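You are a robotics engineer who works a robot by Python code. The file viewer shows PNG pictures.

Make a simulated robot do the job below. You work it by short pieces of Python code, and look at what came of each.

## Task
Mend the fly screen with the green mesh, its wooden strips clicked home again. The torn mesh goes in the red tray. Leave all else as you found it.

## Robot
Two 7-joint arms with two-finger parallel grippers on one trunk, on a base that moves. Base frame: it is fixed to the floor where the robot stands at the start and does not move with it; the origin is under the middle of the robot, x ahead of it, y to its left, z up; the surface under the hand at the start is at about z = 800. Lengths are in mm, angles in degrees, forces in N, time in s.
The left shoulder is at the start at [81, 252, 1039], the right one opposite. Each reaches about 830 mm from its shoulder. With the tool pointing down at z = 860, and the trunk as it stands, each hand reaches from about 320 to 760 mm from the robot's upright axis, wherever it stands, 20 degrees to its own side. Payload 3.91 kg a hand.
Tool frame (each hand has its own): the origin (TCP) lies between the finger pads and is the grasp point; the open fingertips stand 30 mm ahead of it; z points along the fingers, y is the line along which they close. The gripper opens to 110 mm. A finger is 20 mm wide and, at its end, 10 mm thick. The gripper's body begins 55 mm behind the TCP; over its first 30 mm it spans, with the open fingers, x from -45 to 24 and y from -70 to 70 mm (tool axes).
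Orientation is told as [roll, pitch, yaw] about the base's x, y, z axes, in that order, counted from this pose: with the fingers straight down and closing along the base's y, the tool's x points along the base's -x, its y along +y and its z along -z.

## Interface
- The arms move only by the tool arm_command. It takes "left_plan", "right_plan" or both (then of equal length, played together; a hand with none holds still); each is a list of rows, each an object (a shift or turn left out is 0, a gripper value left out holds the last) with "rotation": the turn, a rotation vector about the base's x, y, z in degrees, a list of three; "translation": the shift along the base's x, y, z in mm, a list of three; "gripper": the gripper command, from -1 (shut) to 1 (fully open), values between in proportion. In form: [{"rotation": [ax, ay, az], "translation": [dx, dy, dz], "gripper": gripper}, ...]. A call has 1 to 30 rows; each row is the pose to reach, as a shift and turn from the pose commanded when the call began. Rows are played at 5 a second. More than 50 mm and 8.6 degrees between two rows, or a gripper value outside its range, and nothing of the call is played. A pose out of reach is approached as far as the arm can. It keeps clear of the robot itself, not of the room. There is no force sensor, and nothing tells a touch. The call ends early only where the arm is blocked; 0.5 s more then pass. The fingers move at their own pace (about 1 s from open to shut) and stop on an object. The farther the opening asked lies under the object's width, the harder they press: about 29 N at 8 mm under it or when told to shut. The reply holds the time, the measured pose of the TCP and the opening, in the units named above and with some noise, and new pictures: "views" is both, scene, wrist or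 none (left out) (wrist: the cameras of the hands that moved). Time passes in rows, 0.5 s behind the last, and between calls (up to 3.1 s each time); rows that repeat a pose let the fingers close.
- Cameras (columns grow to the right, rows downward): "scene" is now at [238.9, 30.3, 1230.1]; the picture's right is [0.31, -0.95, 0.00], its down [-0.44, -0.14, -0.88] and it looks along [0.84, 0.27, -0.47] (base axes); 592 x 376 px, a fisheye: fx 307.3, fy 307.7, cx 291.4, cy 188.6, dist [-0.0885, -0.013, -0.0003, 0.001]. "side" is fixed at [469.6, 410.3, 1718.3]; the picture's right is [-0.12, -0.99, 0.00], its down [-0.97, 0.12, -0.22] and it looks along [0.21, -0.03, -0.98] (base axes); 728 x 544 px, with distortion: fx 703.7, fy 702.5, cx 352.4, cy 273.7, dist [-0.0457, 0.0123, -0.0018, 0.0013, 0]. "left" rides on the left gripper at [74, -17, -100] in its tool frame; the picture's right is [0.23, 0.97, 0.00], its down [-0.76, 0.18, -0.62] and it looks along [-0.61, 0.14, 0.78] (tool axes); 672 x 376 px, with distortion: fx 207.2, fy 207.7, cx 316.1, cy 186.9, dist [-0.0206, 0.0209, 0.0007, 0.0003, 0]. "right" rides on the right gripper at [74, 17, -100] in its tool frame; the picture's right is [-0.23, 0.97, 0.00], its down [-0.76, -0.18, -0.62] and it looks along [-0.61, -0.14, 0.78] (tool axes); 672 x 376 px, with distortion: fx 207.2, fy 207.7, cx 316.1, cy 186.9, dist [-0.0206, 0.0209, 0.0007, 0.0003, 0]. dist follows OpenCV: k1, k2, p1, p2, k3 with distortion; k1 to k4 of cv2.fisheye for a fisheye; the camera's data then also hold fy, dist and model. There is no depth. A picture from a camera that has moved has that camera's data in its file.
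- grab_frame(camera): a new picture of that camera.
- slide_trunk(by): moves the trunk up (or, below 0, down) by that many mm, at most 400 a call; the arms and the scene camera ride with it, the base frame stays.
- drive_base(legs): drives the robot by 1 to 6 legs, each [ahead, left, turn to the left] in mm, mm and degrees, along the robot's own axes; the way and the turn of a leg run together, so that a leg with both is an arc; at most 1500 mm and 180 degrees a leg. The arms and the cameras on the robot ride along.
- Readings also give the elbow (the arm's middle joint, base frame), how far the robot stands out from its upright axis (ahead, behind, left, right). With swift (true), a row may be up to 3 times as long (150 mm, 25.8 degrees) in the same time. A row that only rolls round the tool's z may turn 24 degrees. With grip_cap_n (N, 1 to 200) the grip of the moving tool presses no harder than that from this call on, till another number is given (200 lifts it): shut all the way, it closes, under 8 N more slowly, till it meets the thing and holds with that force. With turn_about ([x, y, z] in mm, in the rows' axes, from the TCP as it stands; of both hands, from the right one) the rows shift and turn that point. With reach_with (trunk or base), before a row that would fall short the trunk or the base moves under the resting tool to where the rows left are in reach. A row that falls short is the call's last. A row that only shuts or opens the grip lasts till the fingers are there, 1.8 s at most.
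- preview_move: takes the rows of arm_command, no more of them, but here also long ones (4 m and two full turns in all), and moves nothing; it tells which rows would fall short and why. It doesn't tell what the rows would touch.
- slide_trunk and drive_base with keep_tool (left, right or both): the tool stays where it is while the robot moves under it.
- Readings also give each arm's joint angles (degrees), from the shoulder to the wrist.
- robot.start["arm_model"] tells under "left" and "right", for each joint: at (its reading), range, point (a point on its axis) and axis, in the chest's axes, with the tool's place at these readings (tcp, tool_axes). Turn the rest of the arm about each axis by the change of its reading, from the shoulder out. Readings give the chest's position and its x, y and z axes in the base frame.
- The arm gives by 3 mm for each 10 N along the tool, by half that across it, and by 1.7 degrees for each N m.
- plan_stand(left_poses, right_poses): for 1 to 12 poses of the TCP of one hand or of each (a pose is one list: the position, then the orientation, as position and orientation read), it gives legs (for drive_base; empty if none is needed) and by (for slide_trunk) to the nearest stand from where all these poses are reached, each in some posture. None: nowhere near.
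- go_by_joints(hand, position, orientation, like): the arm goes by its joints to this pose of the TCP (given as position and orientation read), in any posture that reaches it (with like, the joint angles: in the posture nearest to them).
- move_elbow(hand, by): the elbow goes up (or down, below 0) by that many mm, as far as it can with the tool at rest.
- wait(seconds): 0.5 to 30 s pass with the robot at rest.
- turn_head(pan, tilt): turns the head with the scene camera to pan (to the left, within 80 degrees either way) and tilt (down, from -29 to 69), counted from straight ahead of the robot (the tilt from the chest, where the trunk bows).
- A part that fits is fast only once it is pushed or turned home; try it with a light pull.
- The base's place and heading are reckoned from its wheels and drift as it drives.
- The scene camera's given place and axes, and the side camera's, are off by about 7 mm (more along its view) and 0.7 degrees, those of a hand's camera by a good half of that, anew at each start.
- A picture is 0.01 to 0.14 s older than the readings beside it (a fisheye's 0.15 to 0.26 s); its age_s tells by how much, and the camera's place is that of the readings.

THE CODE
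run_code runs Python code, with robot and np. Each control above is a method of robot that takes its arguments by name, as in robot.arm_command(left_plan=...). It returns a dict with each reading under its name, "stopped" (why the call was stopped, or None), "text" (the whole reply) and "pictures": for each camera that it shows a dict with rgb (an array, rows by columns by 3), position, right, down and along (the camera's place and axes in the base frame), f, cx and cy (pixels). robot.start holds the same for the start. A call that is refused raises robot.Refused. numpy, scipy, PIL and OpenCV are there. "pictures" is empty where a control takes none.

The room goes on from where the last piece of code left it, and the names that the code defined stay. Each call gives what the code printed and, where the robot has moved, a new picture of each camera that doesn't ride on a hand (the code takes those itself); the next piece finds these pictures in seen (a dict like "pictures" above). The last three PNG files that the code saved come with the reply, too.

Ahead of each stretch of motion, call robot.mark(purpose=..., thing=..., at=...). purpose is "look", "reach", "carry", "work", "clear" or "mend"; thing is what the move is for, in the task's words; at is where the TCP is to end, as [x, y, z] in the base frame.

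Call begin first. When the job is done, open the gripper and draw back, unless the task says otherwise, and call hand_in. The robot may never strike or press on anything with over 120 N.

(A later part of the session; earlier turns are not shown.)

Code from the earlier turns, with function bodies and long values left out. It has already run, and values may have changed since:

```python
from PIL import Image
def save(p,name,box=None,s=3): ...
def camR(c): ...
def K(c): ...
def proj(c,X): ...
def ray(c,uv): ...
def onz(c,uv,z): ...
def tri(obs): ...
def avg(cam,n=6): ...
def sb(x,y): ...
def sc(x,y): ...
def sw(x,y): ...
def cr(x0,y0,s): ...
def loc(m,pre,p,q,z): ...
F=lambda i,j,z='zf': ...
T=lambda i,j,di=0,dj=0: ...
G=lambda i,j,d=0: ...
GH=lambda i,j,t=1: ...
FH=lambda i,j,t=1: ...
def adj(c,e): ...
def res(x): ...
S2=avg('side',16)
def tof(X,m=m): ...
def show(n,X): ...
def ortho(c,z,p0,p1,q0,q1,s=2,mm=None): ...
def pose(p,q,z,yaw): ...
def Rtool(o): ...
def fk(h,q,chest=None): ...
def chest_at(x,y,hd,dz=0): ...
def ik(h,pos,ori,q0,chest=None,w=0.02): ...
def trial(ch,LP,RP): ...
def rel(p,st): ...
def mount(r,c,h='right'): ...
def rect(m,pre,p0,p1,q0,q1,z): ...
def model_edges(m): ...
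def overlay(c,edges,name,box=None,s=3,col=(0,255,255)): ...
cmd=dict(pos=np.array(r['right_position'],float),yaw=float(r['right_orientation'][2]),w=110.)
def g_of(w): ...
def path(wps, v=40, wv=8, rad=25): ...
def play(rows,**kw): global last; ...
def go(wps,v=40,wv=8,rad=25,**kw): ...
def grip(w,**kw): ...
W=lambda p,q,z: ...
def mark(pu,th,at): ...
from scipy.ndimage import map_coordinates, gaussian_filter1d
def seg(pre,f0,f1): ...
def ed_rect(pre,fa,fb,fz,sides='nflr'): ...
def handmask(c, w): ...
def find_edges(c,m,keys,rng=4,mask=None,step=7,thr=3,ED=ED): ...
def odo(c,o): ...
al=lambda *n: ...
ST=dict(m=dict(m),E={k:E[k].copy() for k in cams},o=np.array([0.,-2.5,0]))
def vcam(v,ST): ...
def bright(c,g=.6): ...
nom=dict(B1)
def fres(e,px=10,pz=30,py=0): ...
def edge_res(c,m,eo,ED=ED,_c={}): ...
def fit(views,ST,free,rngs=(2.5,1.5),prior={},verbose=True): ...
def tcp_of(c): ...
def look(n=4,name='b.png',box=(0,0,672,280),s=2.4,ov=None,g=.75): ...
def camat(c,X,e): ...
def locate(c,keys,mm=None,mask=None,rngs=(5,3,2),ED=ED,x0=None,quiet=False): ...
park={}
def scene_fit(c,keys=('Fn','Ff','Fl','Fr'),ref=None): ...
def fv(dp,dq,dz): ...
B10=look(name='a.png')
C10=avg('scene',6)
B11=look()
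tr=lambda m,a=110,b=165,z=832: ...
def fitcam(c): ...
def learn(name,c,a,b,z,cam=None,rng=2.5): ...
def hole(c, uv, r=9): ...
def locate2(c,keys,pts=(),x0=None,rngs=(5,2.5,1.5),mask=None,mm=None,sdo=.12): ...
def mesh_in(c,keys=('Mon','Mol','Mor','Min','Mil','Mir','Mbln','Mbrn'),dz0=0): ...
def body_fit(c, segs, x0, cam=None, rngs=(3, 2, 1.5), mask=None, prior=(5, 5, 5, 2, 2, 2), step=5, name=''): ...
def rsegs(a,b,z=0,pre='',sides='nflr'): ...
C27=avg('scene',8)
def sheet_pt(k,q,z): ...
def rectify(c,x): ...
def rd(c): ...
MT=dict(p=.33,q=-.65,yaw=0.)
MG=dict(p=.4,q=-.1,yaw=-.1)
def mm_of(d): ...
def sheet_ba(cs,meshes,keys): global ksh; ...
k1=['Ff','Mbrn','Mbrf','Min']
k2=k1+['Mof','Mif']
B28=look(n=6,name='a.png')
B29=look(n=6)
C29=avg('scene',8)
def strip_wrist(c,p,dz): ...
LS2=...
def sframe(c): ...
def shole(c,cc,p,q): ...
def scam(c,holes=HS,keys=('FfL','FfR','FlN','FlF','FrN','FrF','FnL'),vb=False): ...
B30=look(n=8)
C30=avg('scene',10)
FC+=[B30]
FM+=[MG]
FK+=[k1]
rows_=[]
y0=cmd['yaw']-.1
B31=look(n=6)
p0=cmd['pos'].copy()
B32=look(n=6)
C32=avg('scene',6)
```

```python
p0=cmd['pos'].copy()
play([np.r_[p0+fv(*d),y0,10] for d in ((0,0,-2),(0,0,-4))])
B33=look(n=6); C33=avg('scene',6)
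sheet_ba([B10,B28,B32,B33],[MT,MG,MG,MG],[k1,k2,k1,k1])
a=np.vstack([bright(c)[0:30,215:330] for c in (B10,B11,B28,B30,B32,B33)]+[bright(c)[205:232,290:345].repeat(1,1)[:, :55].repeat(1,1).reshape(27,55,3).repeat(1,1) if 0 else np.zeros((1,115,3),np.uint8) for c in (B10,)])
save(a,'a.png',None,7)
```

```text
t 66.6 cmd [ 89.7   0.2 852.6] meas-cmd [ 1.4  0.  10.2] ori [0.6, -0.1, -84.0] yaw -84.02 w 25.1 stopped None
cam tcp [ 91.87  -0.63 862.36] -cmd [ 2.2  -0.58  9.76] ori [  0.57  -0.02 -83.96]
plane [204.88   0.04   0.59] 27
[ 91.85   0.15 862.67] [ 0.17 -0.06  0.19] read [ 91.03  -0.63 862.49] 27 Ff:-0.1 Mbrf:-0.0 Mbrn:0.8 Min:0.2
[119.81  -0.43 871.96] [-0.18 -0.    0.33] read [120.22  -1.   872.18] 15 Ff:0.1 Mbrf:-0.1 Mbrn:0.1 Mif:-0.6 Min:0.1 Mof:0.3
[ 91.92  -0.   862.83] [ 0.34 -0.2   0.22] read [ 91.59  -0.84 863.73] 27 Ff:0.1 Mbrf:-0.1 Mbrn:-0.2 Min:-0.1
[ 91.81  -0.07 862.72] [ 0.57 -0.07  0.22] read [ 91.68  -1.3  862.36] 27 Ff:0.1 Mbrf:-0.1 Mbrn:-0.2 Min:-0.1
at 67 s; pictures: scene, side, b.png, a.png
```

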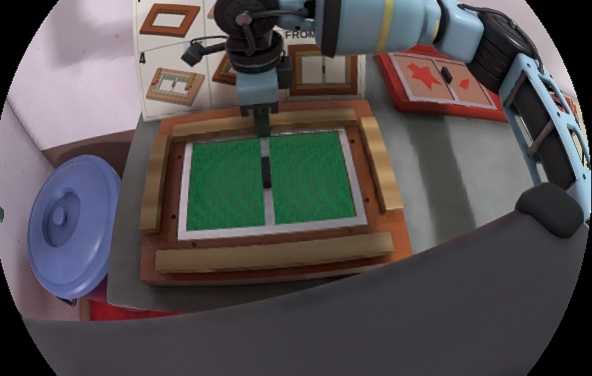

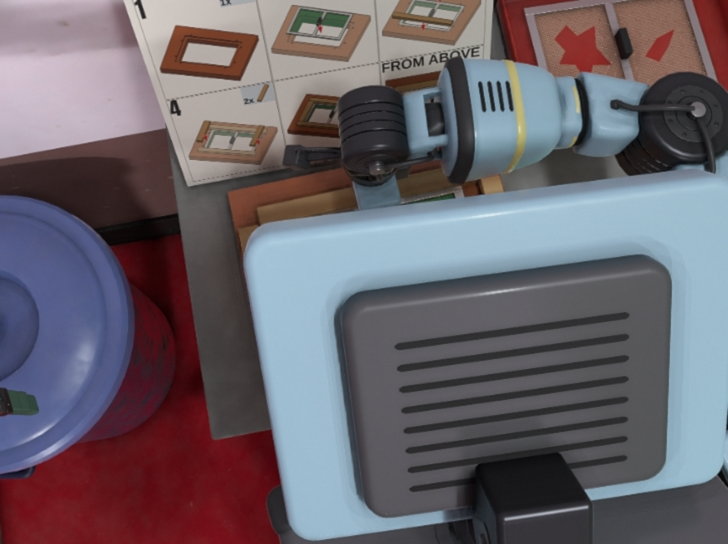

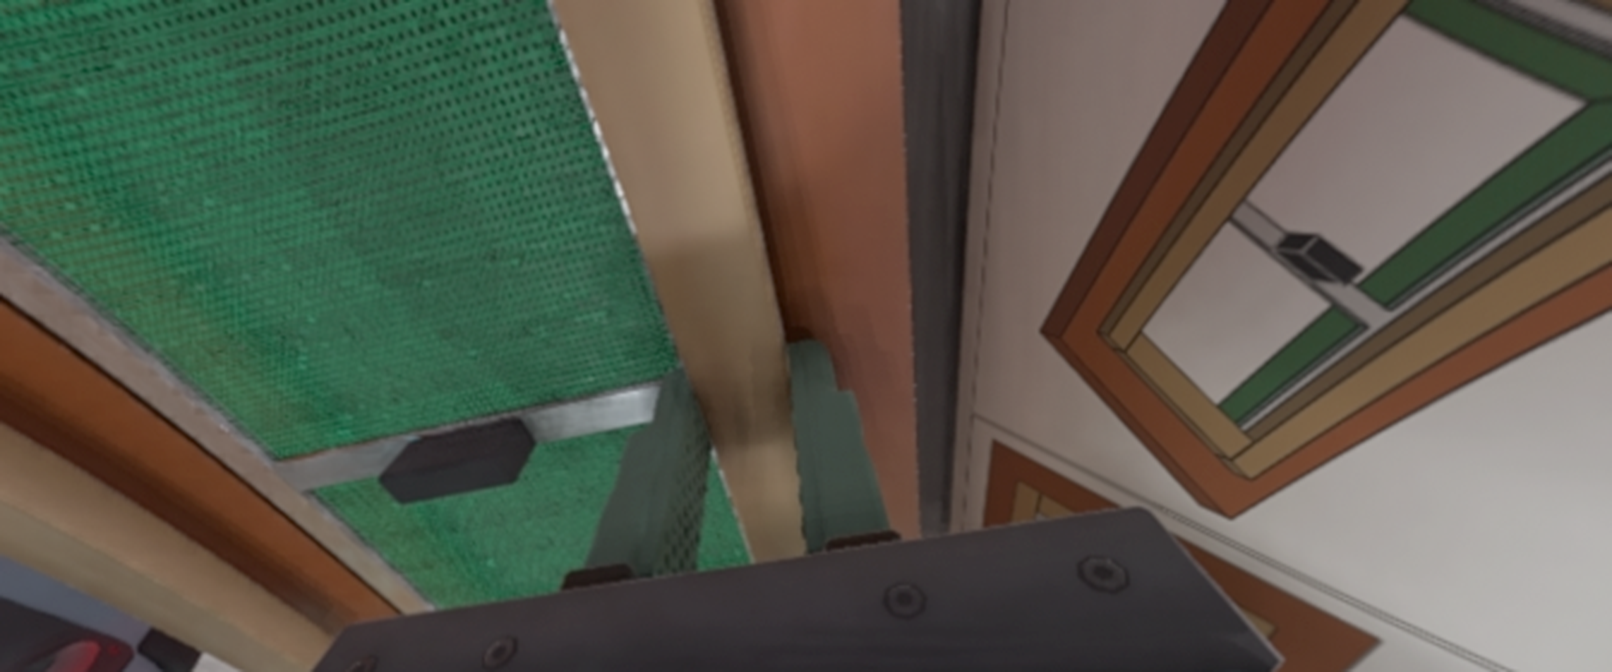

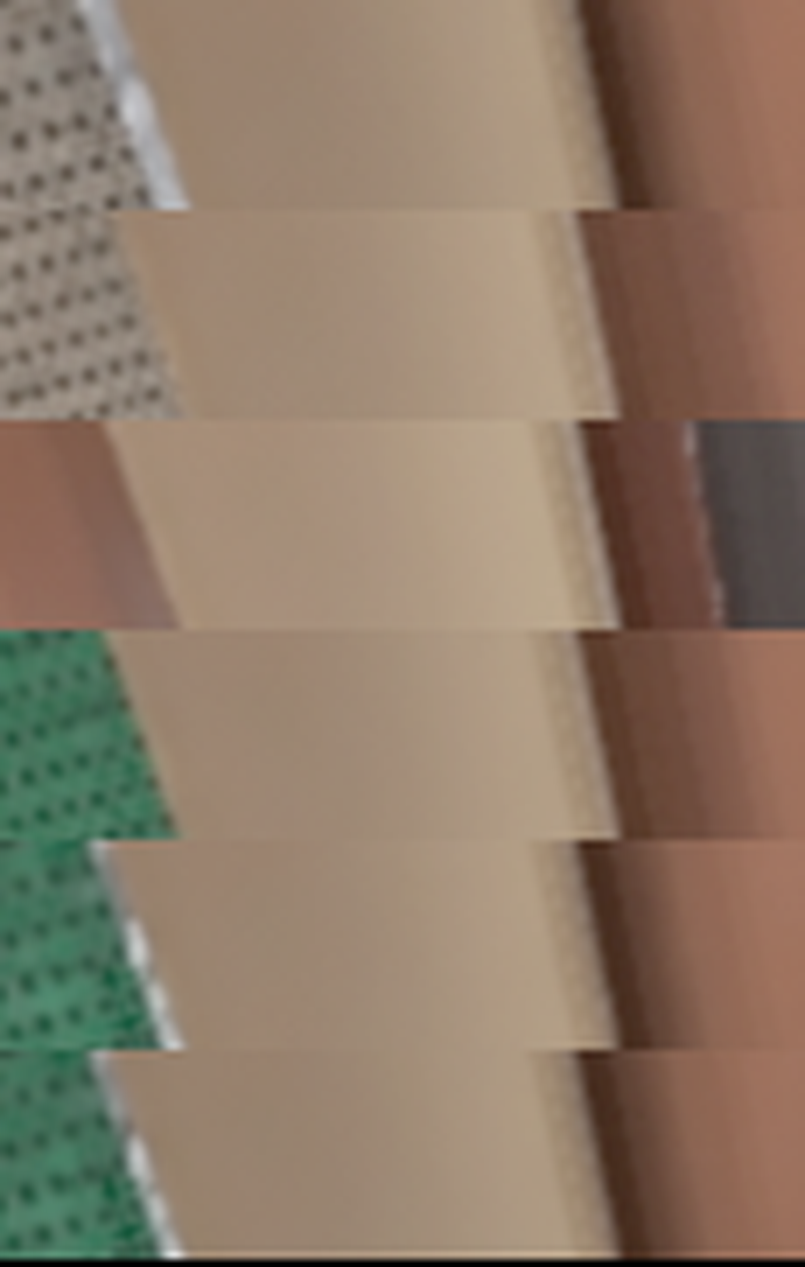

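```python
c0=tof(cmd['pos'])[0]
play([np.r_[W(c0[0],c0[1],z),y0,10] for z in (857,861.5,864.5,865.8)])
B34=look(n=6); C34=avg('scene',6)
sheet_ba([B10,B28,B33,B34],[MT,MG,MG,MG],[k1,k2,k1,k1])
a=np.vstack([bright(c)[0:30,215:330] for c in (B10,B33,B34)])
save(a,'a.png',None,7)
```

```text
t 67.7 cmd [ 89.5  -0.5 865.8] meas-cmd [ 1.1 -0.3 -1.5] ori [0.0, -0.1, -84.0] yaw -84.02 w 25.1 stopped None
cam tcp [ 91.5    0.45 862.85] -cmd [ 1.85  1.14 -2.95] ori [  0.02  -0.05 -83.81]
plane [204.86   0.04   0.59] 27
[ 91.88   0.19 862.65] [ 0.15 -0.04  0.2 ] read [ 91.03  -0.63 862.49] 27 Ff:-0.1 Mbrf:0.0 Mbrn:0.9 Min:0.2
[119.82  -0.38 871.93] [-0.19 -0.    0.34] read [120.22  -1.   872.18] 15 Ff:0.1 Mbrf:-0.0 Mbrn:0.2 Mif:-0.6 Min:0.1 Mof:0.3
[ 91.85  -0.03 862.7 ] [ 0.56 -0.05  0.23] read [ 91.68  -1.3  862.36] 27 Ff:0.1 Mbrf:-0.0 Mbrn:-0.2 Min:-0.1
[ 91.31  -0.27 864.63] [-0.   -0.01  0.26] read [ 91.32  -0.22 862.85] 27 Ff:0.2 Mbrf:-0.0 Mbrn:-0.2 Min:-0.3
at 68 s; pictures: scene, side, b.png, a.png
```

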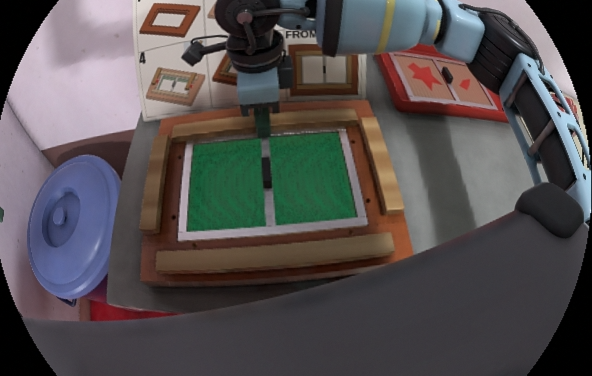

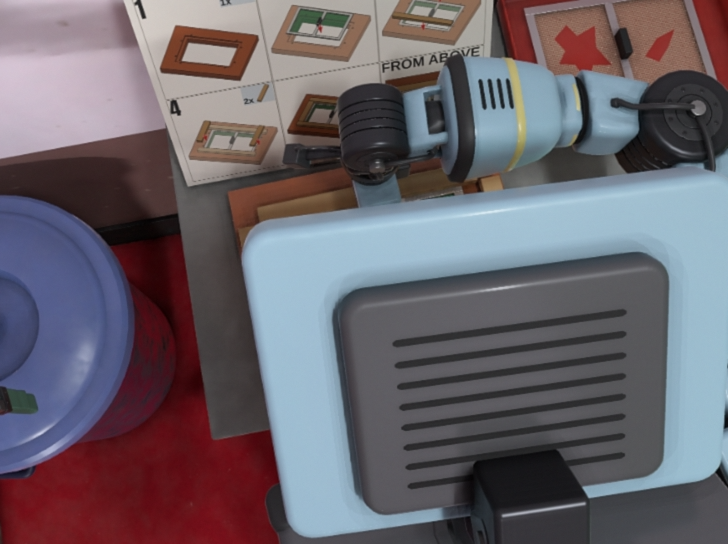

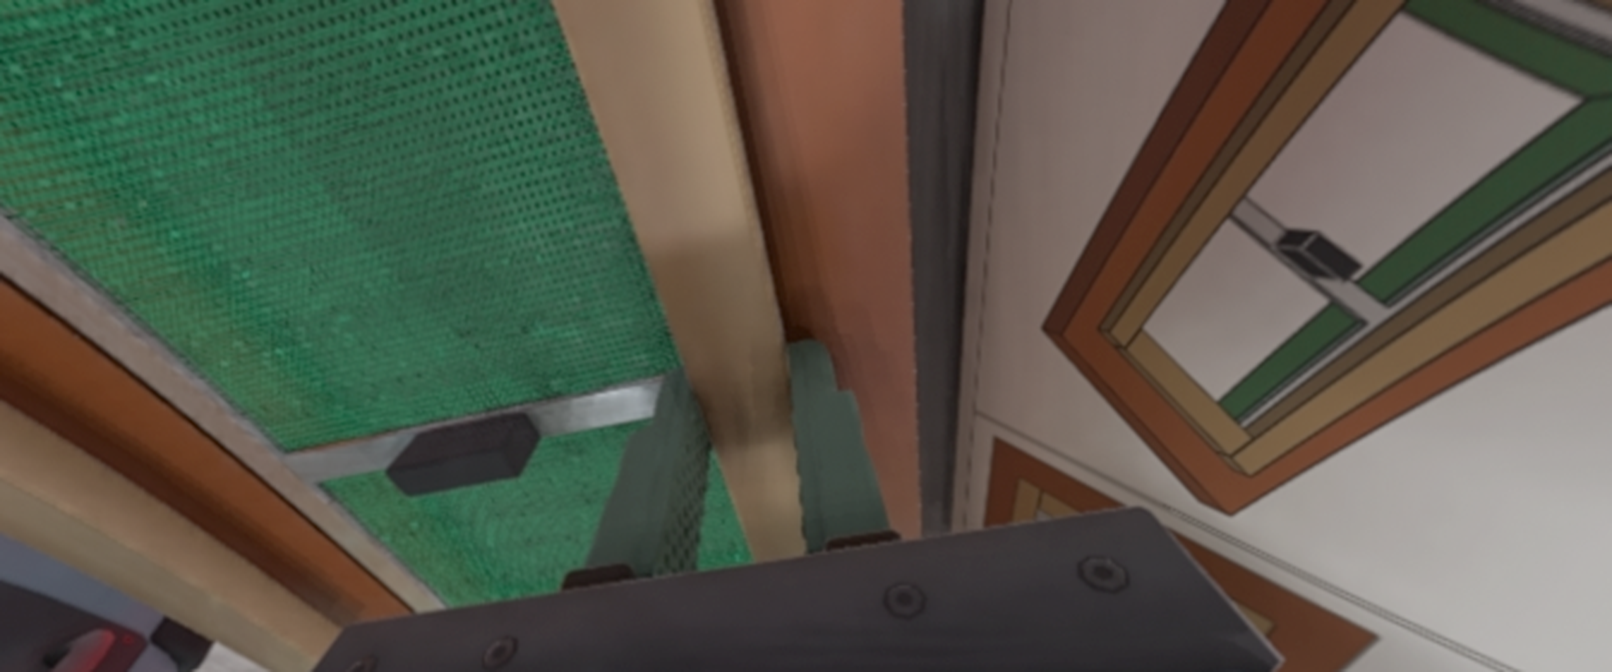

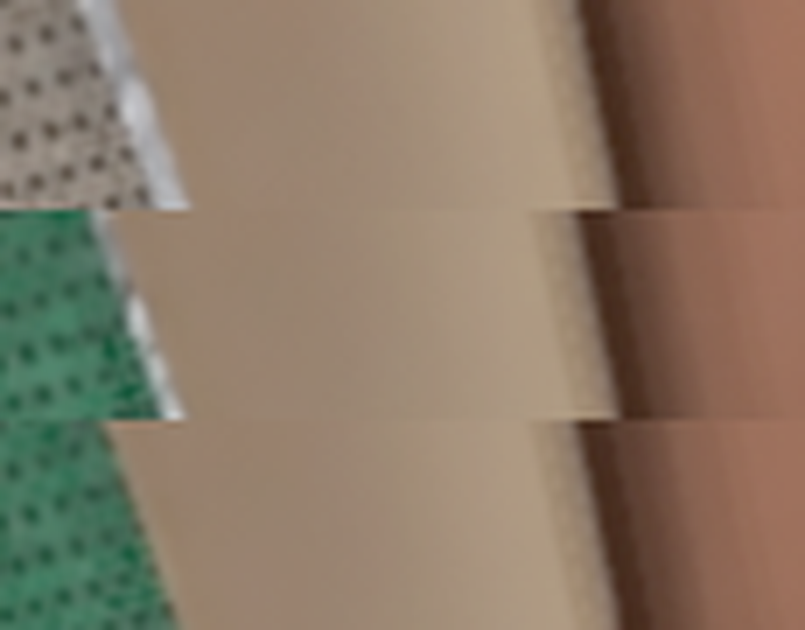

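```python
for c,p,dz in((C10,92,0),(C27,120,9.8),(C32,92,0),(C33,92,0),(C34,92,0)):
    cc=scam(c,vb=False); x,_=body_fit(c,LS2,[p,0,845.6+dz,0,0,0],cam=cc,prior=(5,5,.2,.1,.01,2),step=1.5,name='scene',rngs=(2,1.5))
# side camera: far strip, seated at the start and now
S34=avg('side',8)
def side_strip(c):
    cc=odo(adj(c,ST['E']['side']),ST['o']); cc['rgb']=bright(c); return ortho(cc,845.6,70,145,40,185,6)
Image.fromarray(np.vstack([side_strip(S2),side_strip(S34)])).save('a.png')
# strip edges in the hand camera, in tool axes
def inhand(c,rows=((2,40),(60,100),(200,228))):
    img=bright(c,.75).astype(float); cc=adj(nom,ST['E']['right']); out=[]
    for r0,r1 in rows:
        ys=[]
        for side in(-1,1):
            v=[]
            for r in range(r0,r1,2):
                X=np.array([[x,side*12.6,16.8] for x in np.linspace(85,-110,200)]); uv=proj(cc,X); u=np.interp(r,uv[:,1],uv[:,0])
                ss=np.arange(-4,7,.1) if side>0 else np.arange(-4,4,.1)
                pr=np.stack([map_coordinates(img[...,j],[np.full_like(ss,r),u+ss],order=3) for j in range(3)],1)
                g=np.linalg.norm(gaussian_filter1d(pr,5,axis=0,order=1),axis=1)
                if side<0: g=g*np.exp(-.5*((ss-.5)/2)**2)
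                v.append(ss[np.argmax(g)])
            ys.append(round(float(np.median(v)),2))
        out.append(ys)
    return out
for n,c in dict(B10=B10,B11=B11,park=FC[3],B28=B28,B30=B30,B31=B31,B32=B32,B33=B33,B34=B34).items(): print(n,inhand(c))
```

```text
scene [ 91.89   0.54 845.63   0.    -0.     0.1 ] sd [0.26 0.54 0.2  0.1  0.01 0.15] l:0.2(7) r:-0.2(7) f1:-0.2(44) f2:-0.1(40) n1:0.2(45) n2:0.1(42)
scene [120.65   0.03 855.41  -0.01  -0.     0.4 ] sd [0.29 0.58 0.2  0.1  0.01 0.17] l:-0.1(7) r:0.0(7) f1:-0.2(44) f2:0.0(39) n1:0.2(45) n2:-0.0(42)
scene [ 93.58   1.12 845.64   0.    -0.     0.36] sd [0.26 0.73 0.2  0.1  0.01 0.15] l:0.3(7) r:-0.6(7) f1:-0.3(44) f2:-0.1(40) n1:0.2(45) n2:0.1(42)
scene [ 93.2    0.51 845.64   0.    -0.     0.19] sd [0.26 0.73 0.2  0.1  0.01 0.15] l:0.6(7) r:-0.3(7) f1:-0.3(44) f2:-0.1(40) n1:0.2(45) n2:0.2(42)
scene [ 93.05   1.21 845.63   0.    -0.     0.19] sd [0.26 0.76 0.2  0.1  0.01 0.15] l:0.2(7) r:-0.8(7) f1:-0.2(44) f2:-0.1(40) n1:0.1(45) n2:0.1(42)
B10 [[0.6, 2.7], [0.4, 2.2], [0.1, 0.75]]
B11 [[-0.2, 2.8], [-0.45, 2.25], [-0.05, 0.65]]
park [[0.2, 2.9], [0.3, 2.4], [-0.7, 0.95]]
B28 [[-0.5, 3.0], [-0.3, 2.4], [-1.3, 0.9]]
B30 [[-0.6, 2.9], [-0.6, 2.2], [-1.35, 0.5]]
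B31 [[-0.5, 2.8], [-0.6, 2.3], [-1.25, 0.5]]
B32 [[-0.3, 2.7], [0.0, 2.15], [-0.4, 0.95]]
B33 [[-0.2, 2.7], [0.0, 2.15], [-0.45, 0.8]]
B34 [[-0.5, 2.7], [-0.6, 2.15], [-1.25, 0.7]]
at 68 s; pictures: a.png
```

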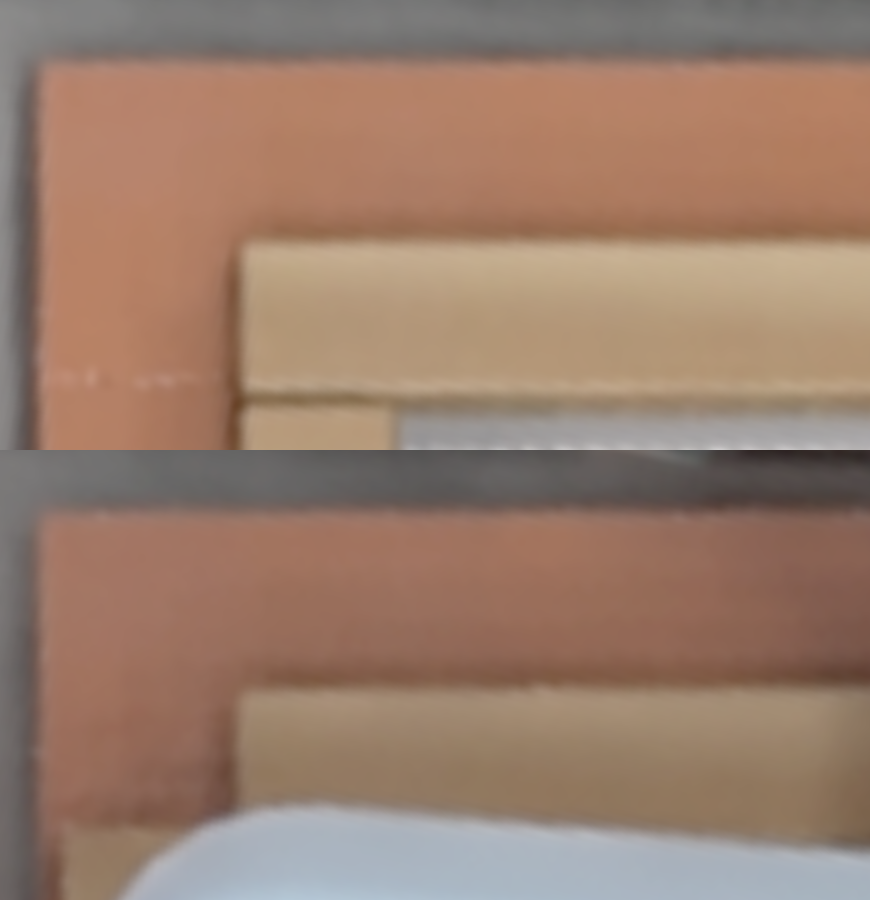

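```python
mark('mend','far long wooden strip',W(92,0,866.8))
x=cmd['pos'].copy()
play([np.r_[x,y0,34],np.r_[x,y0,34],np.r_[x+fv(.5,.2,2.3),y0,34]])
B35=look(n=6,name='a.png'); C35=avg('scene',6)
grip(10)
B36=look(n=6); C36=avg('scene',6)
sheet_ba([B10,B28,B35,B36],[MT,MG,MG,MG],[k1,k2,k1,k1])
for c in (C35,C36): body_fit(c,LS2,[92,0,845.6,0,0,0],cam=scam(c),prior=(5,5,.2,.1,.01,2),step=1.5,name='scene',rngs=(2,1.5))
print(inhand(B35),inhand(B36))
```

```text
t 68.9 cmd [ 90.   -0.3 868.1] meas-cmd [ 1.6 -0.7 -1.3] ori [0.0, -0.1, -83.9] yaw -84.02 w 34.1 stopped None
cam tcp [ 92.49  -1.09 866.61] -cmd [ 2.51 -0.55 -1.49] ori [  0.1   -0.03 -83.96]
t 69.5 cmd [ 90.   -0.3 868.1] meas-cmd [ 1.4 -0.7 -1.3] ori [0.0, -0.1, -83.9] yaw -84.02 w 25.4 stopped None
cam tcp [ 92.3   -0.99 866.62] -cmd [ 2.31 -0.46 -1.48] ori [  0.1   -0.04 -83.96]
plane [204.91   0.04   0.59] 26
[ 91.8    0.11 862.75] [ 0.2  -0.04  0.17] read [ 91.03  -0.63 862.49] 26 Ff:-0.1 Mbrf:-0.1 Mbrn:0.1 Min:0.2
[119.8   -0.48 872.07] [-0.16  0.    0.31] read [120.22  -1.   872.18] 15 Ff:0.0 Mbrf:-0.2 Mbrn:0.1 Mif:-0.6 Min:0.1 Mof:0.3
[ 92.35  -0.54 867.21] [ 0.03 -0.01  0.22] read [ 92.31  -1.77 866.61] 26 Ff:0.2 Mbrf:-0.2 Mbrn:-0.1 Min:-0.2
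[ 92.22  -0.5  867.16] [ 0.05 -0.04  0.22] read [ 92.12  -1.66 866.62] 26 Ff:0.1 Mbrf:-0.1 Mbrn:-0.1 Min:-0.2
scene [ 92.85   0.16 845.64   0.    -0.     0.13] sd [0.26 0.76 0.2  0.1  0.01 0.15] l:0.6(7) r:-0.4(7) f1:-0.1(44) f2:-0.1(40) n1:0.1(45) n2:0.1(42)
scene [ 93.59   0.21 845.64   0.    -0.     0.03] sd [0.26 0.72 0.2  0.1  0.01 0.15] l:0.5(7) r:-0.4(7) f1:-0.2(44) f2:-0.1(40) n1:0.2(45) n2:0.1(42)
[[-0.3, 1.1], [-0.65, 0.7], [-1.3, 0.3]] [[-0.3, 3.3], [-0.2, 2.6], [-1.0, 0.7]]
at 70 s; pictures: scene, side, b.png, a.png
```

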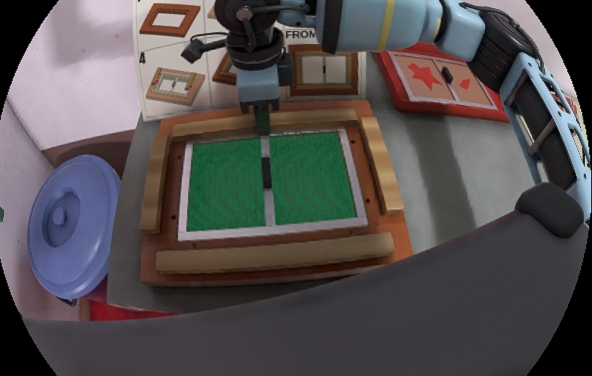

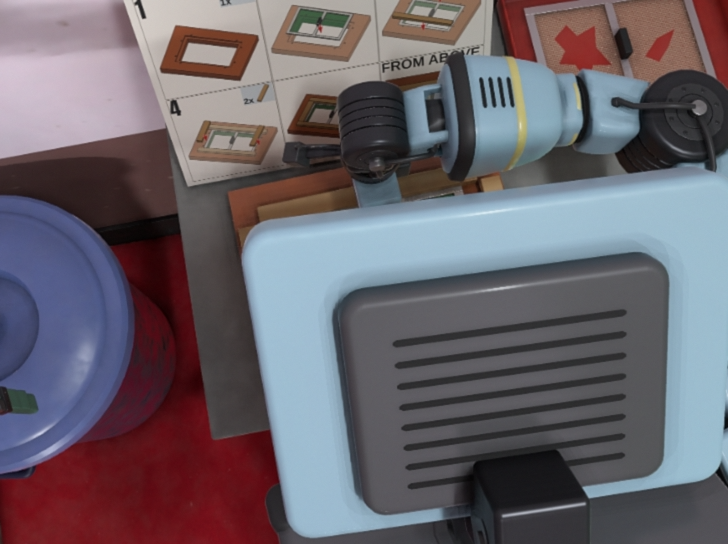

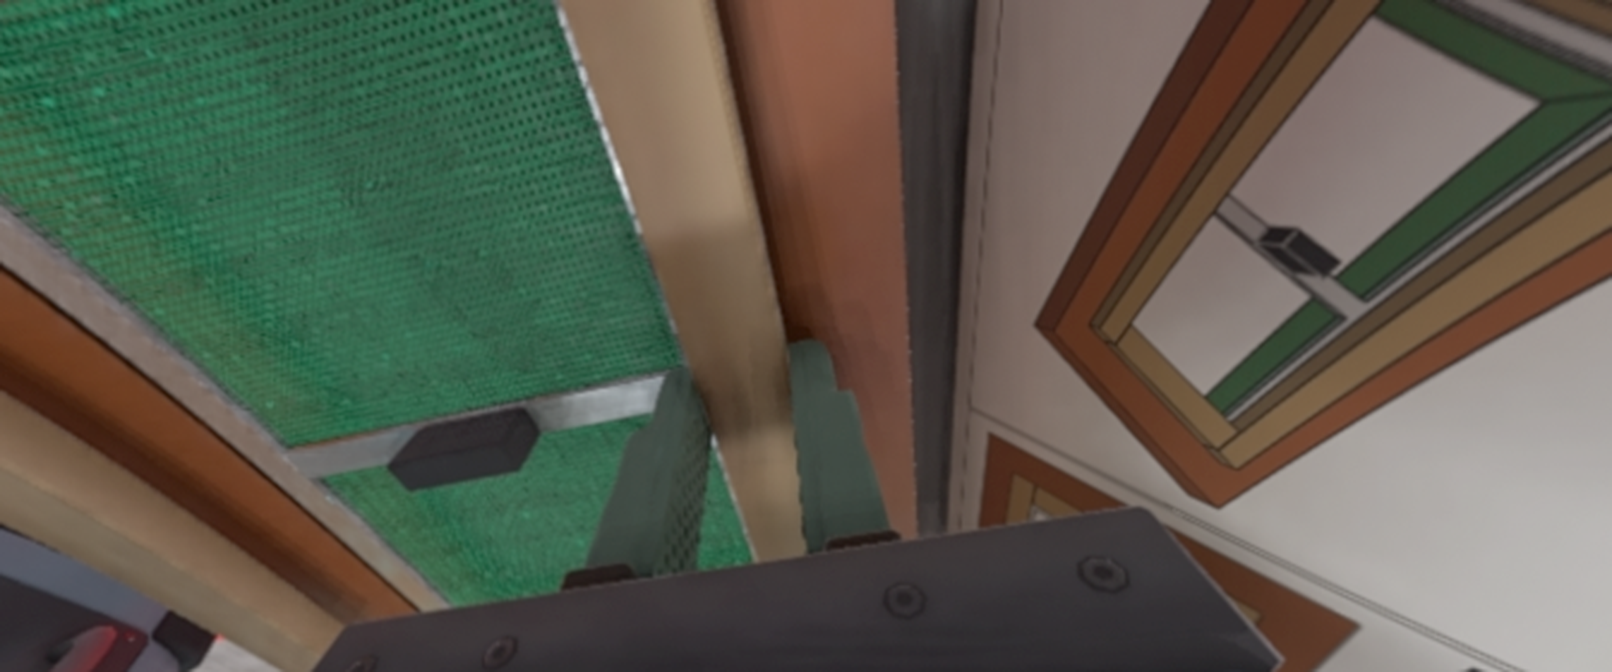

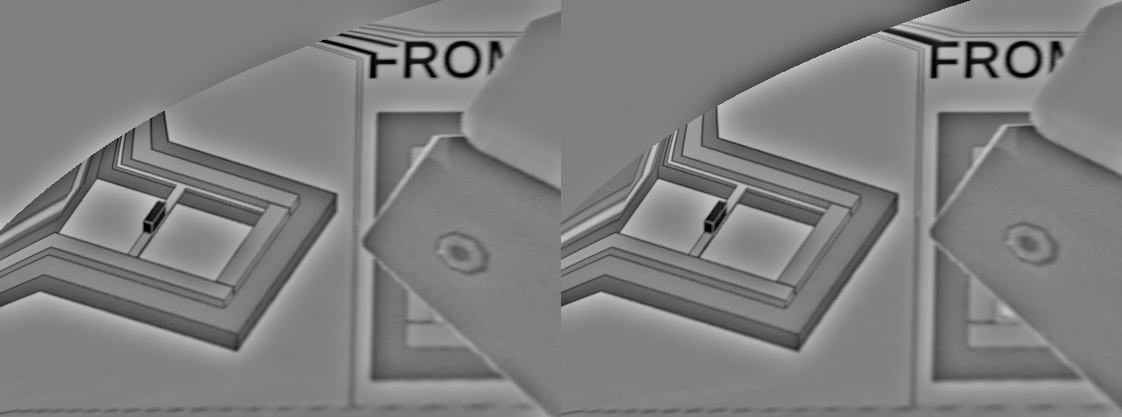

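```python
mark('work','far long wooden strip',W(92,0,865.5))
p0=cmd['pos'].copy()
play([np.r_[p0+fv(-.3,.3,-z),y0,10] for z in (2.5,5,7.5,9.5)])
B37=look(n=6); C37=avg('scene',6)
sheet_ba([B10,B28,B36,B37],[MT,MG,MG,MG],[k1,k2,k1,k1])
for c in (C37,): body_fit(c,LS2,[92,0,845.6,0,0,0],cam=scam(c),prior=(5,5,.2,.1,.01,2),step=1.5,name='scene',rngs=(2,1.5))
print(inhand(B37))
save(np.vstack([bright(c)[85:165,130:420] for c in (C10,C36,C37)]),'a.png',None,5.5)
```

```text
t 70.5 cmd [ 89.7   0.  858.6] meas-cmd [ 1.7 -0.4  6.8] ori [0.1, -0.1, -84.0] yaw -84.02 w 25.3 stopped None
cam tcp [ 91.8   -1.78 865.53] -cmd [ 2.22 -1.57  6.93] ori [  0.09  -0.12 -83.98]
plane [204.92   0.04   0.59] 25
[ 91.82   0.07 862.7 ] [ 0.18 -0.05  0.18] read [ 91.03  -0.63 862.49] 25 Ff:-0.1 Mbrf:-0.1 Mbrn:0.8 Min:0.2
[119.8   -0.49 872.02] [-0.17  0.    0.31] read [120.22  -1.   872.18] 14 Ff:0.0 Mbrf:-0.2 Mbrn:0.1 Mif:-0.6 Min:0.0 Mof:0.3
[ 92.25  -0.53 867.1 ] [ 0.04 -0.05  0.23] read [ 92.12  -1.66 866.62] 25 Ff:0.1 Mbrf:-0.2 Mbrn:-0.2 Min:-0.2
[ 91.72  -0.58 866.  ] [ 0.07 -0.08  0.16] read [ 91.61  -2.46 865.53] 25 Ff:0.1 Mbrf:-0.2 Mbrn:-0.2 Min:-0.2
scene [ 91.99   0.17 845.61   0.    -0.     0.04] sd [0.25 0.52 0.2  0.1  0.01 0.15] l:0.0(7) r:0.0(7) f1:-0.0(44) f2:-0.1(40) n1:0.1(45) n2:0.1(42)
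[[-0.1, 3.1], [-0.2, 2.5], [-0.95, 0.65]]
at 71 s; pictures: scene, side, b.png, a.png
```

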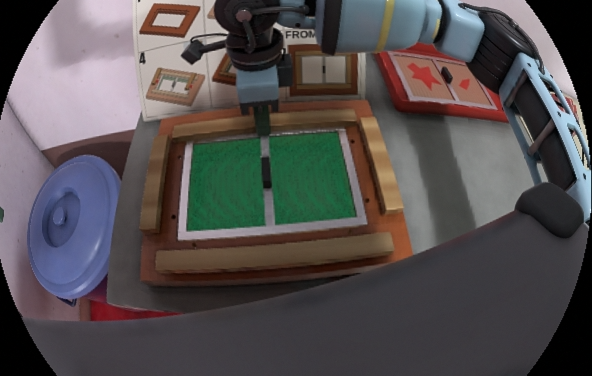

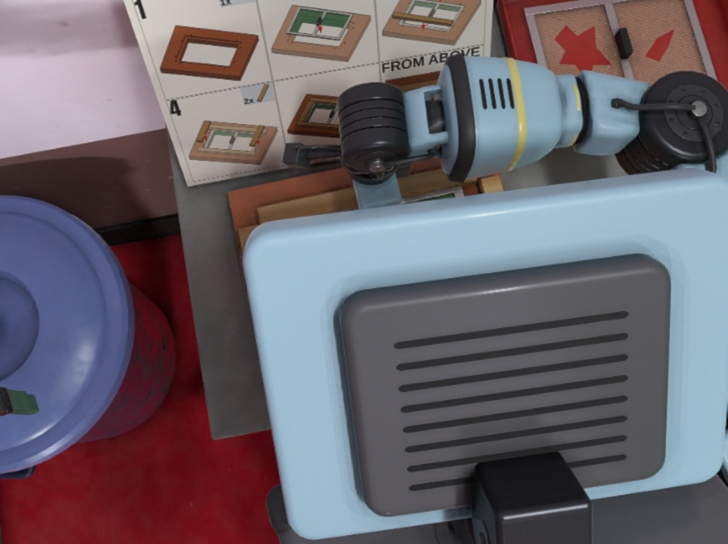

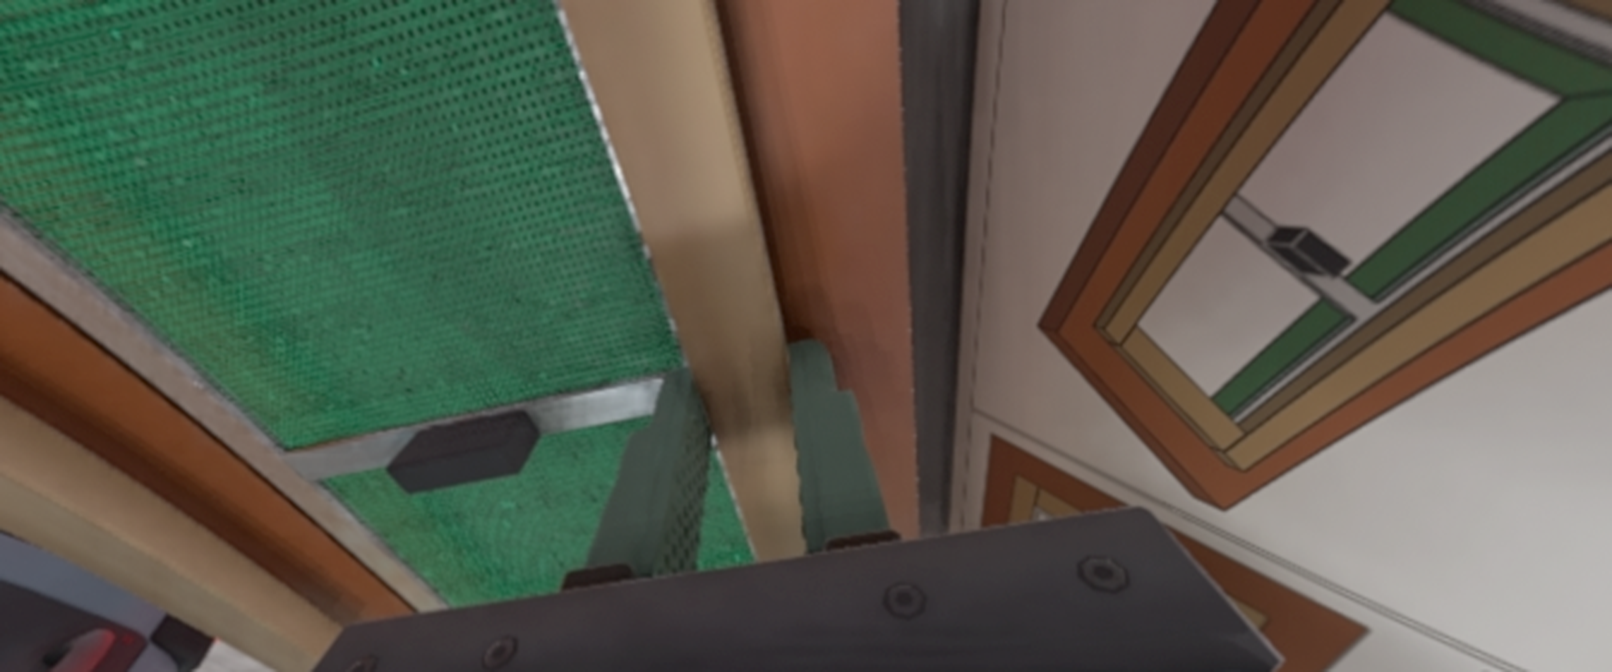

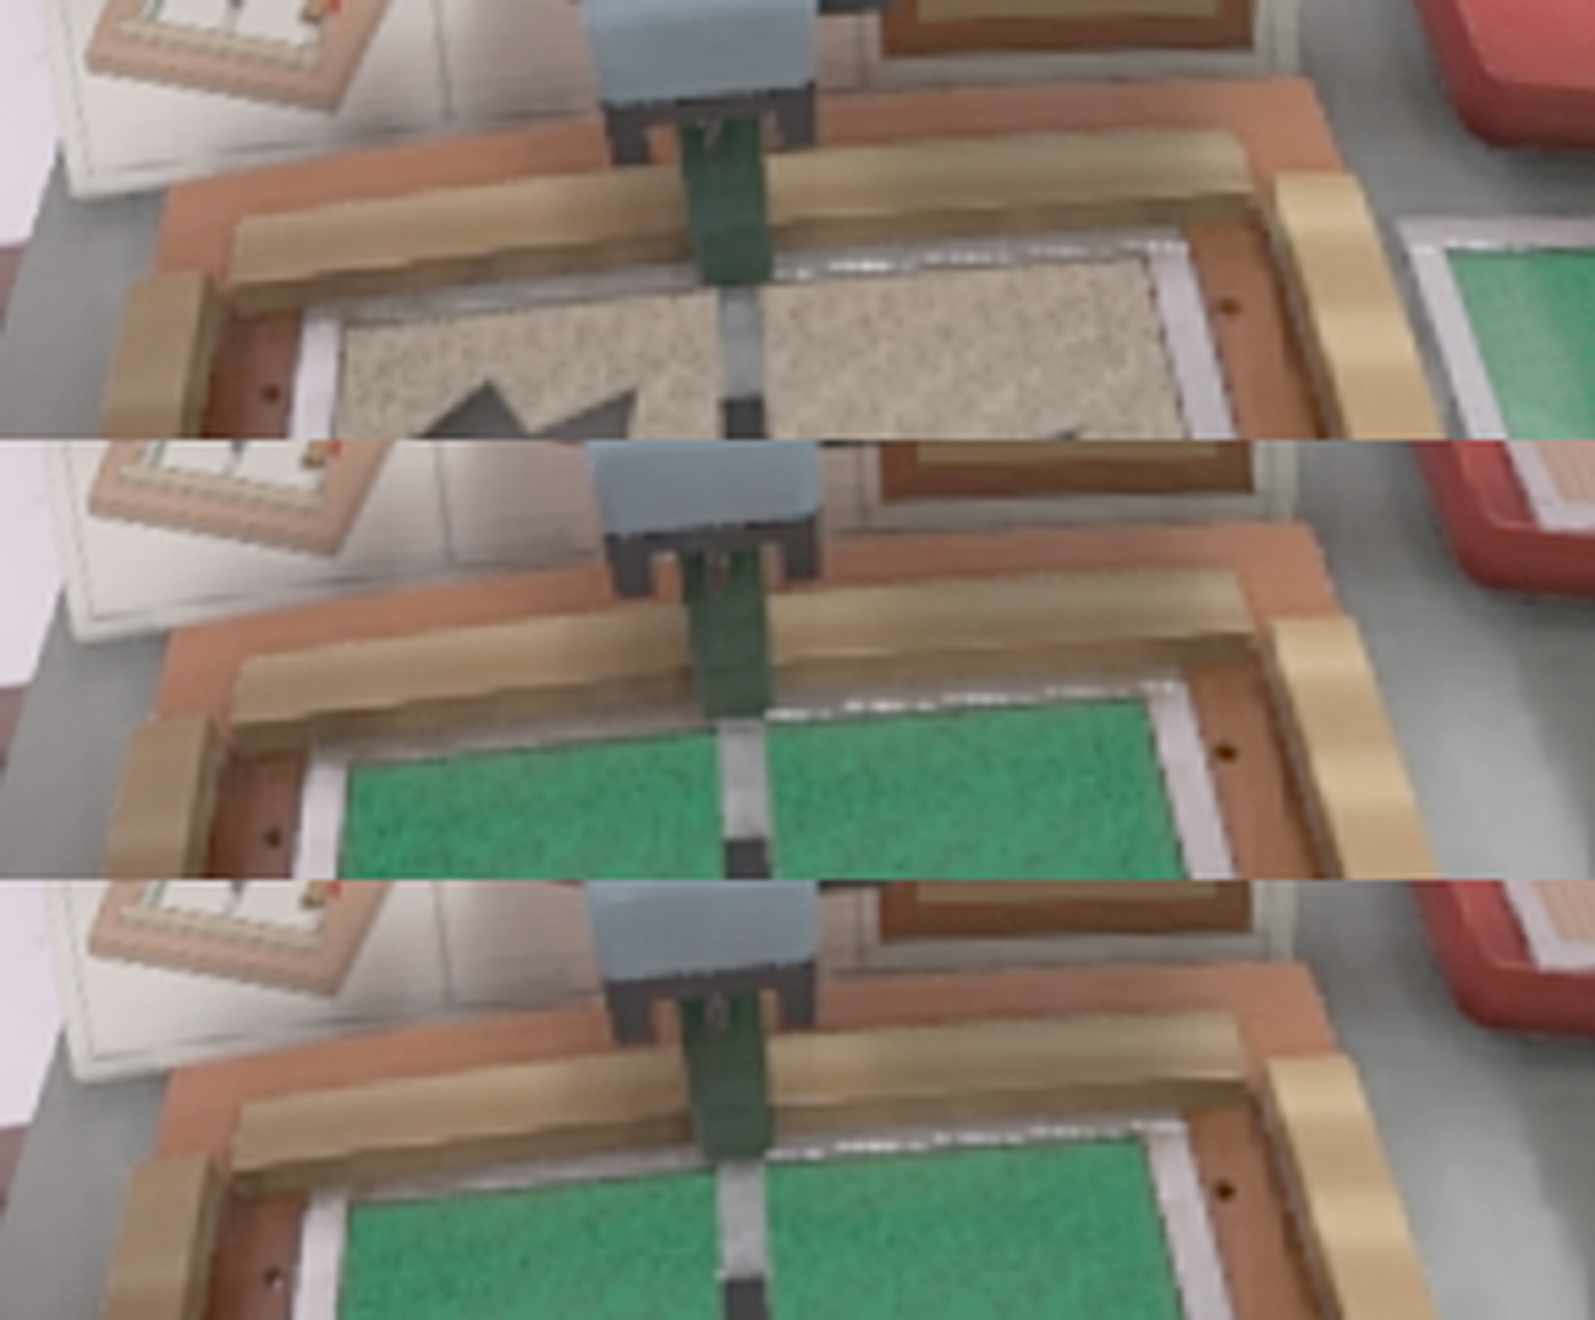

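```python
p0=cmd['pos'].copy()
play([np.r_[p0+fv(0,0,z),y0,10] for z in (4,8,9.6)])
B38=look(n=6); C38=avg('scene',6)
sheet_ba([B10,B36,B37,B38],[MT,MG,MG,MG],[k1,k1,k1,k1])
for c in (C38,): body_fit(c,LS2,[92,0,845.6,0,0,0],cam=scam(c),prior=(5,5,.2,.1,.01,2),step=1.5,name='scene',rngs=(2,1.5))
```

```text
t 71.4 cmd [ 89.7   0.  868.2] meas-cmd [ 1.7 -0.3 -2.8] ori [0.1, -0.2, -84.0] yaw -84.02 w 25.3 stopped None
cam tcp [ 91.78  -1.74 865.58] -cmd [ 2.19 -1.53 -2.62] ori [  0.08  -0.15 -83.98]
plane [207.54   0.03   0.55] 27
[ 91.82   0.04 862.65] [ 0.16 -0.06  0.18] read [ 91.03  -0.63 862.49] 27 Ff:-0.0 Mbrf:-0.1 Mbrn:0.8 Min:0.1
[ 92.28  -0.58 867.09] [ 0.03 -0.04  0.23] read [ 92.12  -1.66 866.62] 27 Ff:0.1 Mbrf:-0.2 Mbrn:-0.2 Min:-0.2
[ 91.74  -0.63 865.97] [ 0.06 -0.08  0.16] read [ 91.61  -2.46 865.53] 27 Ff:0.0 Mbrf:-0.2 Mbrn:-0.2 Min:-0.3
[ 91.76  -0.62 865.95] [ 0.05 -0.11  0.16] read [ 91.59  -2.41 865.58] 27 Ff:0.0 Mbrf:-0.2 Mbrn:-0.2 Min:-0.2
scene [ 92.16   0.26 845.61  -0.    -0.     0.08] sd [0.25 0.51 0.2  0.1  0.01 0.15] l:0.1(7) r:0.0(7) f1:-0.0(44) f2:-0.1(40) n1:0.1(45) n2:0.1(42)
at 71 s; pictures: scene, side, b.png, a.png
```

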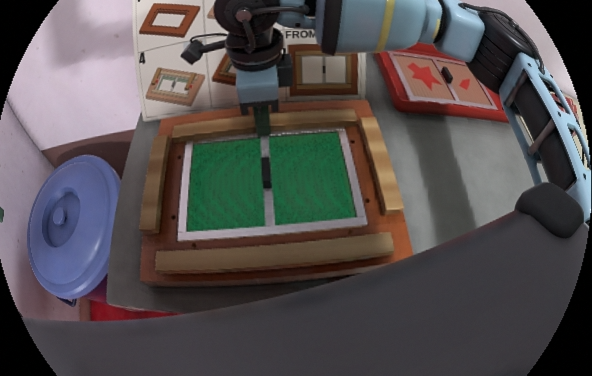

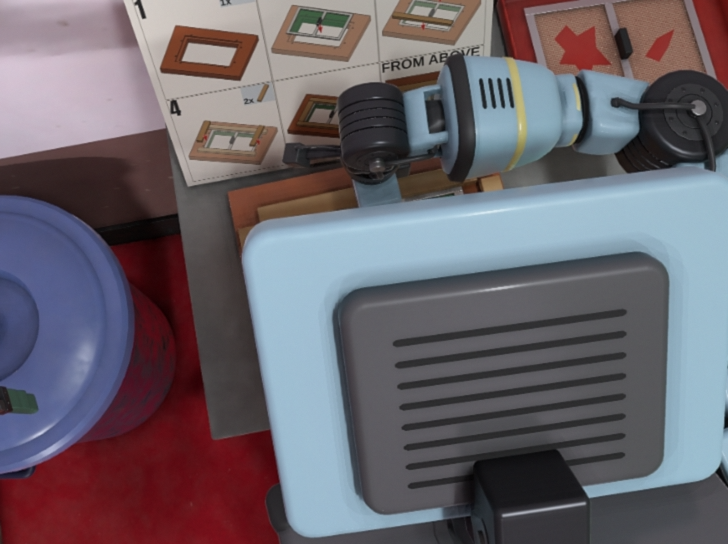

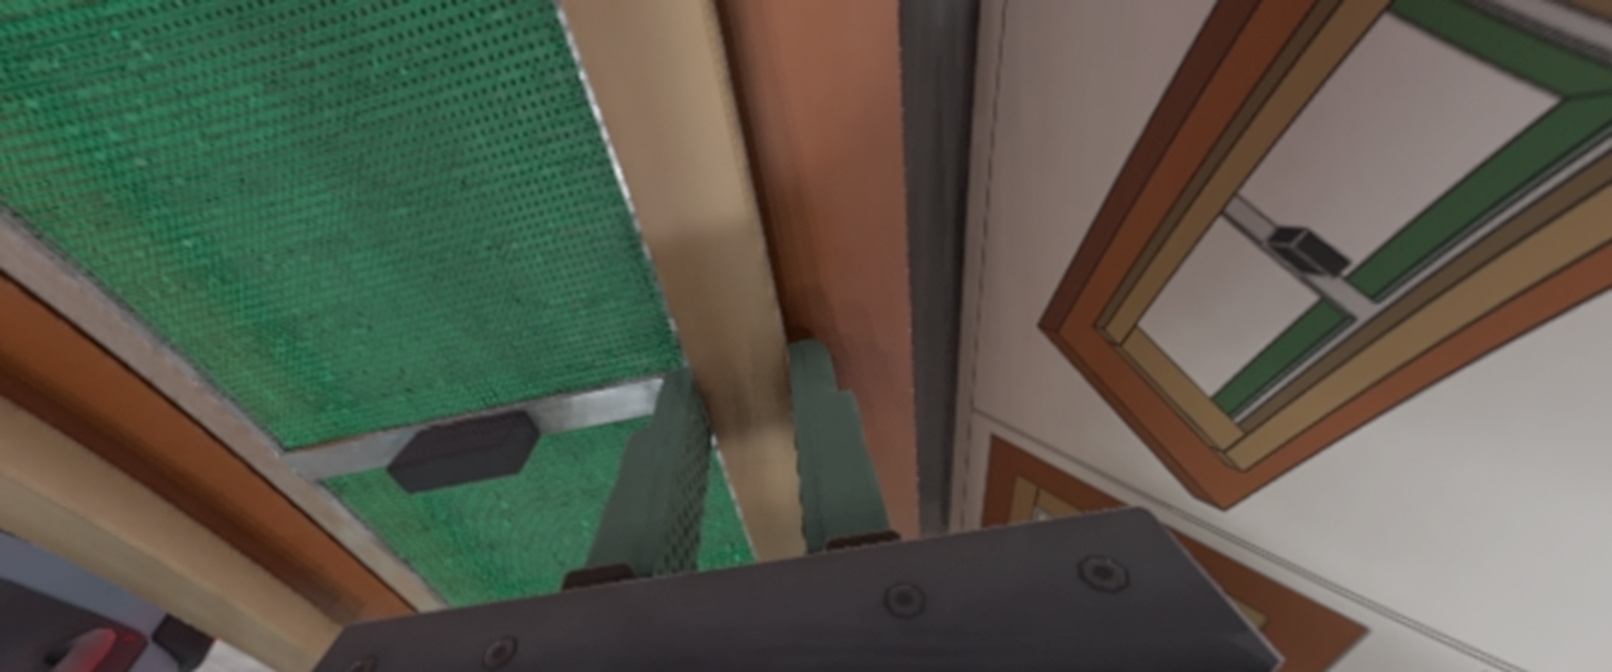

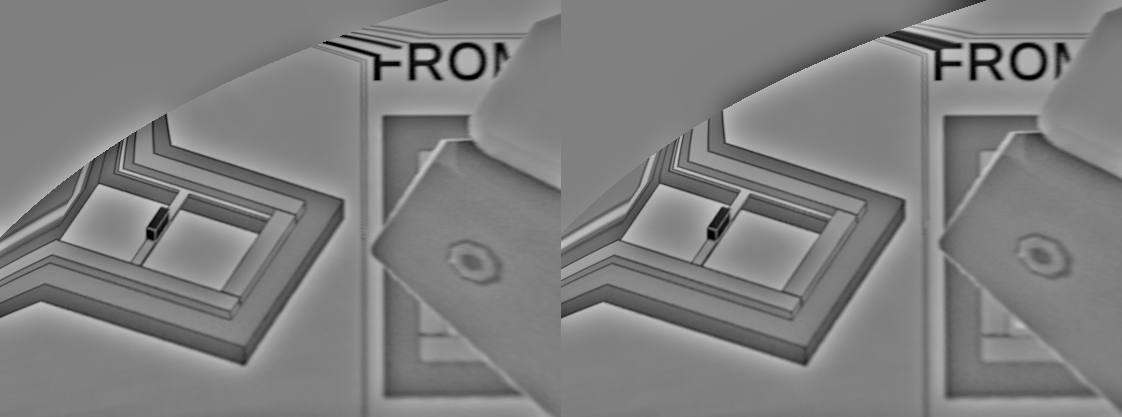

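```python
mark('clear','far long wooden strip',W(92,0,903))
grip(44)
B39=look(n=6,name='a.png'); C39=avg('scene',6)
sheet_ba([B10,B38,B39],[MT,MG,MG],[k1,k1,k1])
body_fit(C39,LS2,[92,0,845.6,0,0,0],cam=scam(C39),prior=(5,5,.2,.1,.01,2),step=1.5,name='scene',rngs=(2,1.5))
pn=tof(park['N']['pos'])[0]; YL=park['N']['yaw']
mark('reach','near long wooden strip',W(-120,0,876))
go([(W(89.7,0,903),y0,44),(W(pn[0],pn[1],905),YL,44),(W(pn[0],pn[1],877),YL,44)],v=45,rad=18)
B40=look(n=6); C40=avg('scene',6)
```

```text
t 72.0 cmd [ 89.7   0.  868.2] meas-cmd [ 0.8  1.3 -2.3] ori [0.1, -0.1, -84.0] yaw -84.02 w 44.0 stopped None
cam tcp [ 90.58   0.8  866.6 ] -cmd [ 0.74  0.88 -1.6 ] ori [  0.06  -0.09 -83.99]
plane [206.73   0.03   0.55] 28
[ 91.87   0.   862.53] [ 0.13 -0.07  0.19] read [ 91.03  -0.63 862.49] 28 Ff:-0.0 Mbrf:-0.1 Mbrn:0.7 Min:0.1
[ 91.81  -0.65 865.81] [ 0.02 -0.12  0.17] read [ 91.59  -2.41 865.58] 28 Ff:0.1 Mbrf:-0.2 Mbrn:-0.2 Min:-0.3
[ 91.93   0.46 866.96] [ 0.06 -0.07  0.17] read [ 90.39   0.13 866.6 ] 28 Ff:0.0 Mbrn:-0.2 Min:0.0
scene [ 92.13   0.05 845.63   0.    -0.    -0.02] sd [0.26 0.54 0.2  0.1  0.01 0.15] l:0.2(7) r:-0.2(7) f1:-0.0(44) f2:-0.1(40) n1:0.0(45) n2:0.1(42)
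t 74.2 cmd [-120.7   -0.3  877. ] meas-cmd [0.8 1.2 0. ] ori [0.1, -0.2, -84.0] yaw -83.92 w 44.0 stopped None
cam tcp [-118.89    0.91  876.29] -cmd [ 1.65  1.43 -0.71] ori [  0.05  -0.08 -83.98]
at 74 s; pictures: scene, side, a.png, b.png
```

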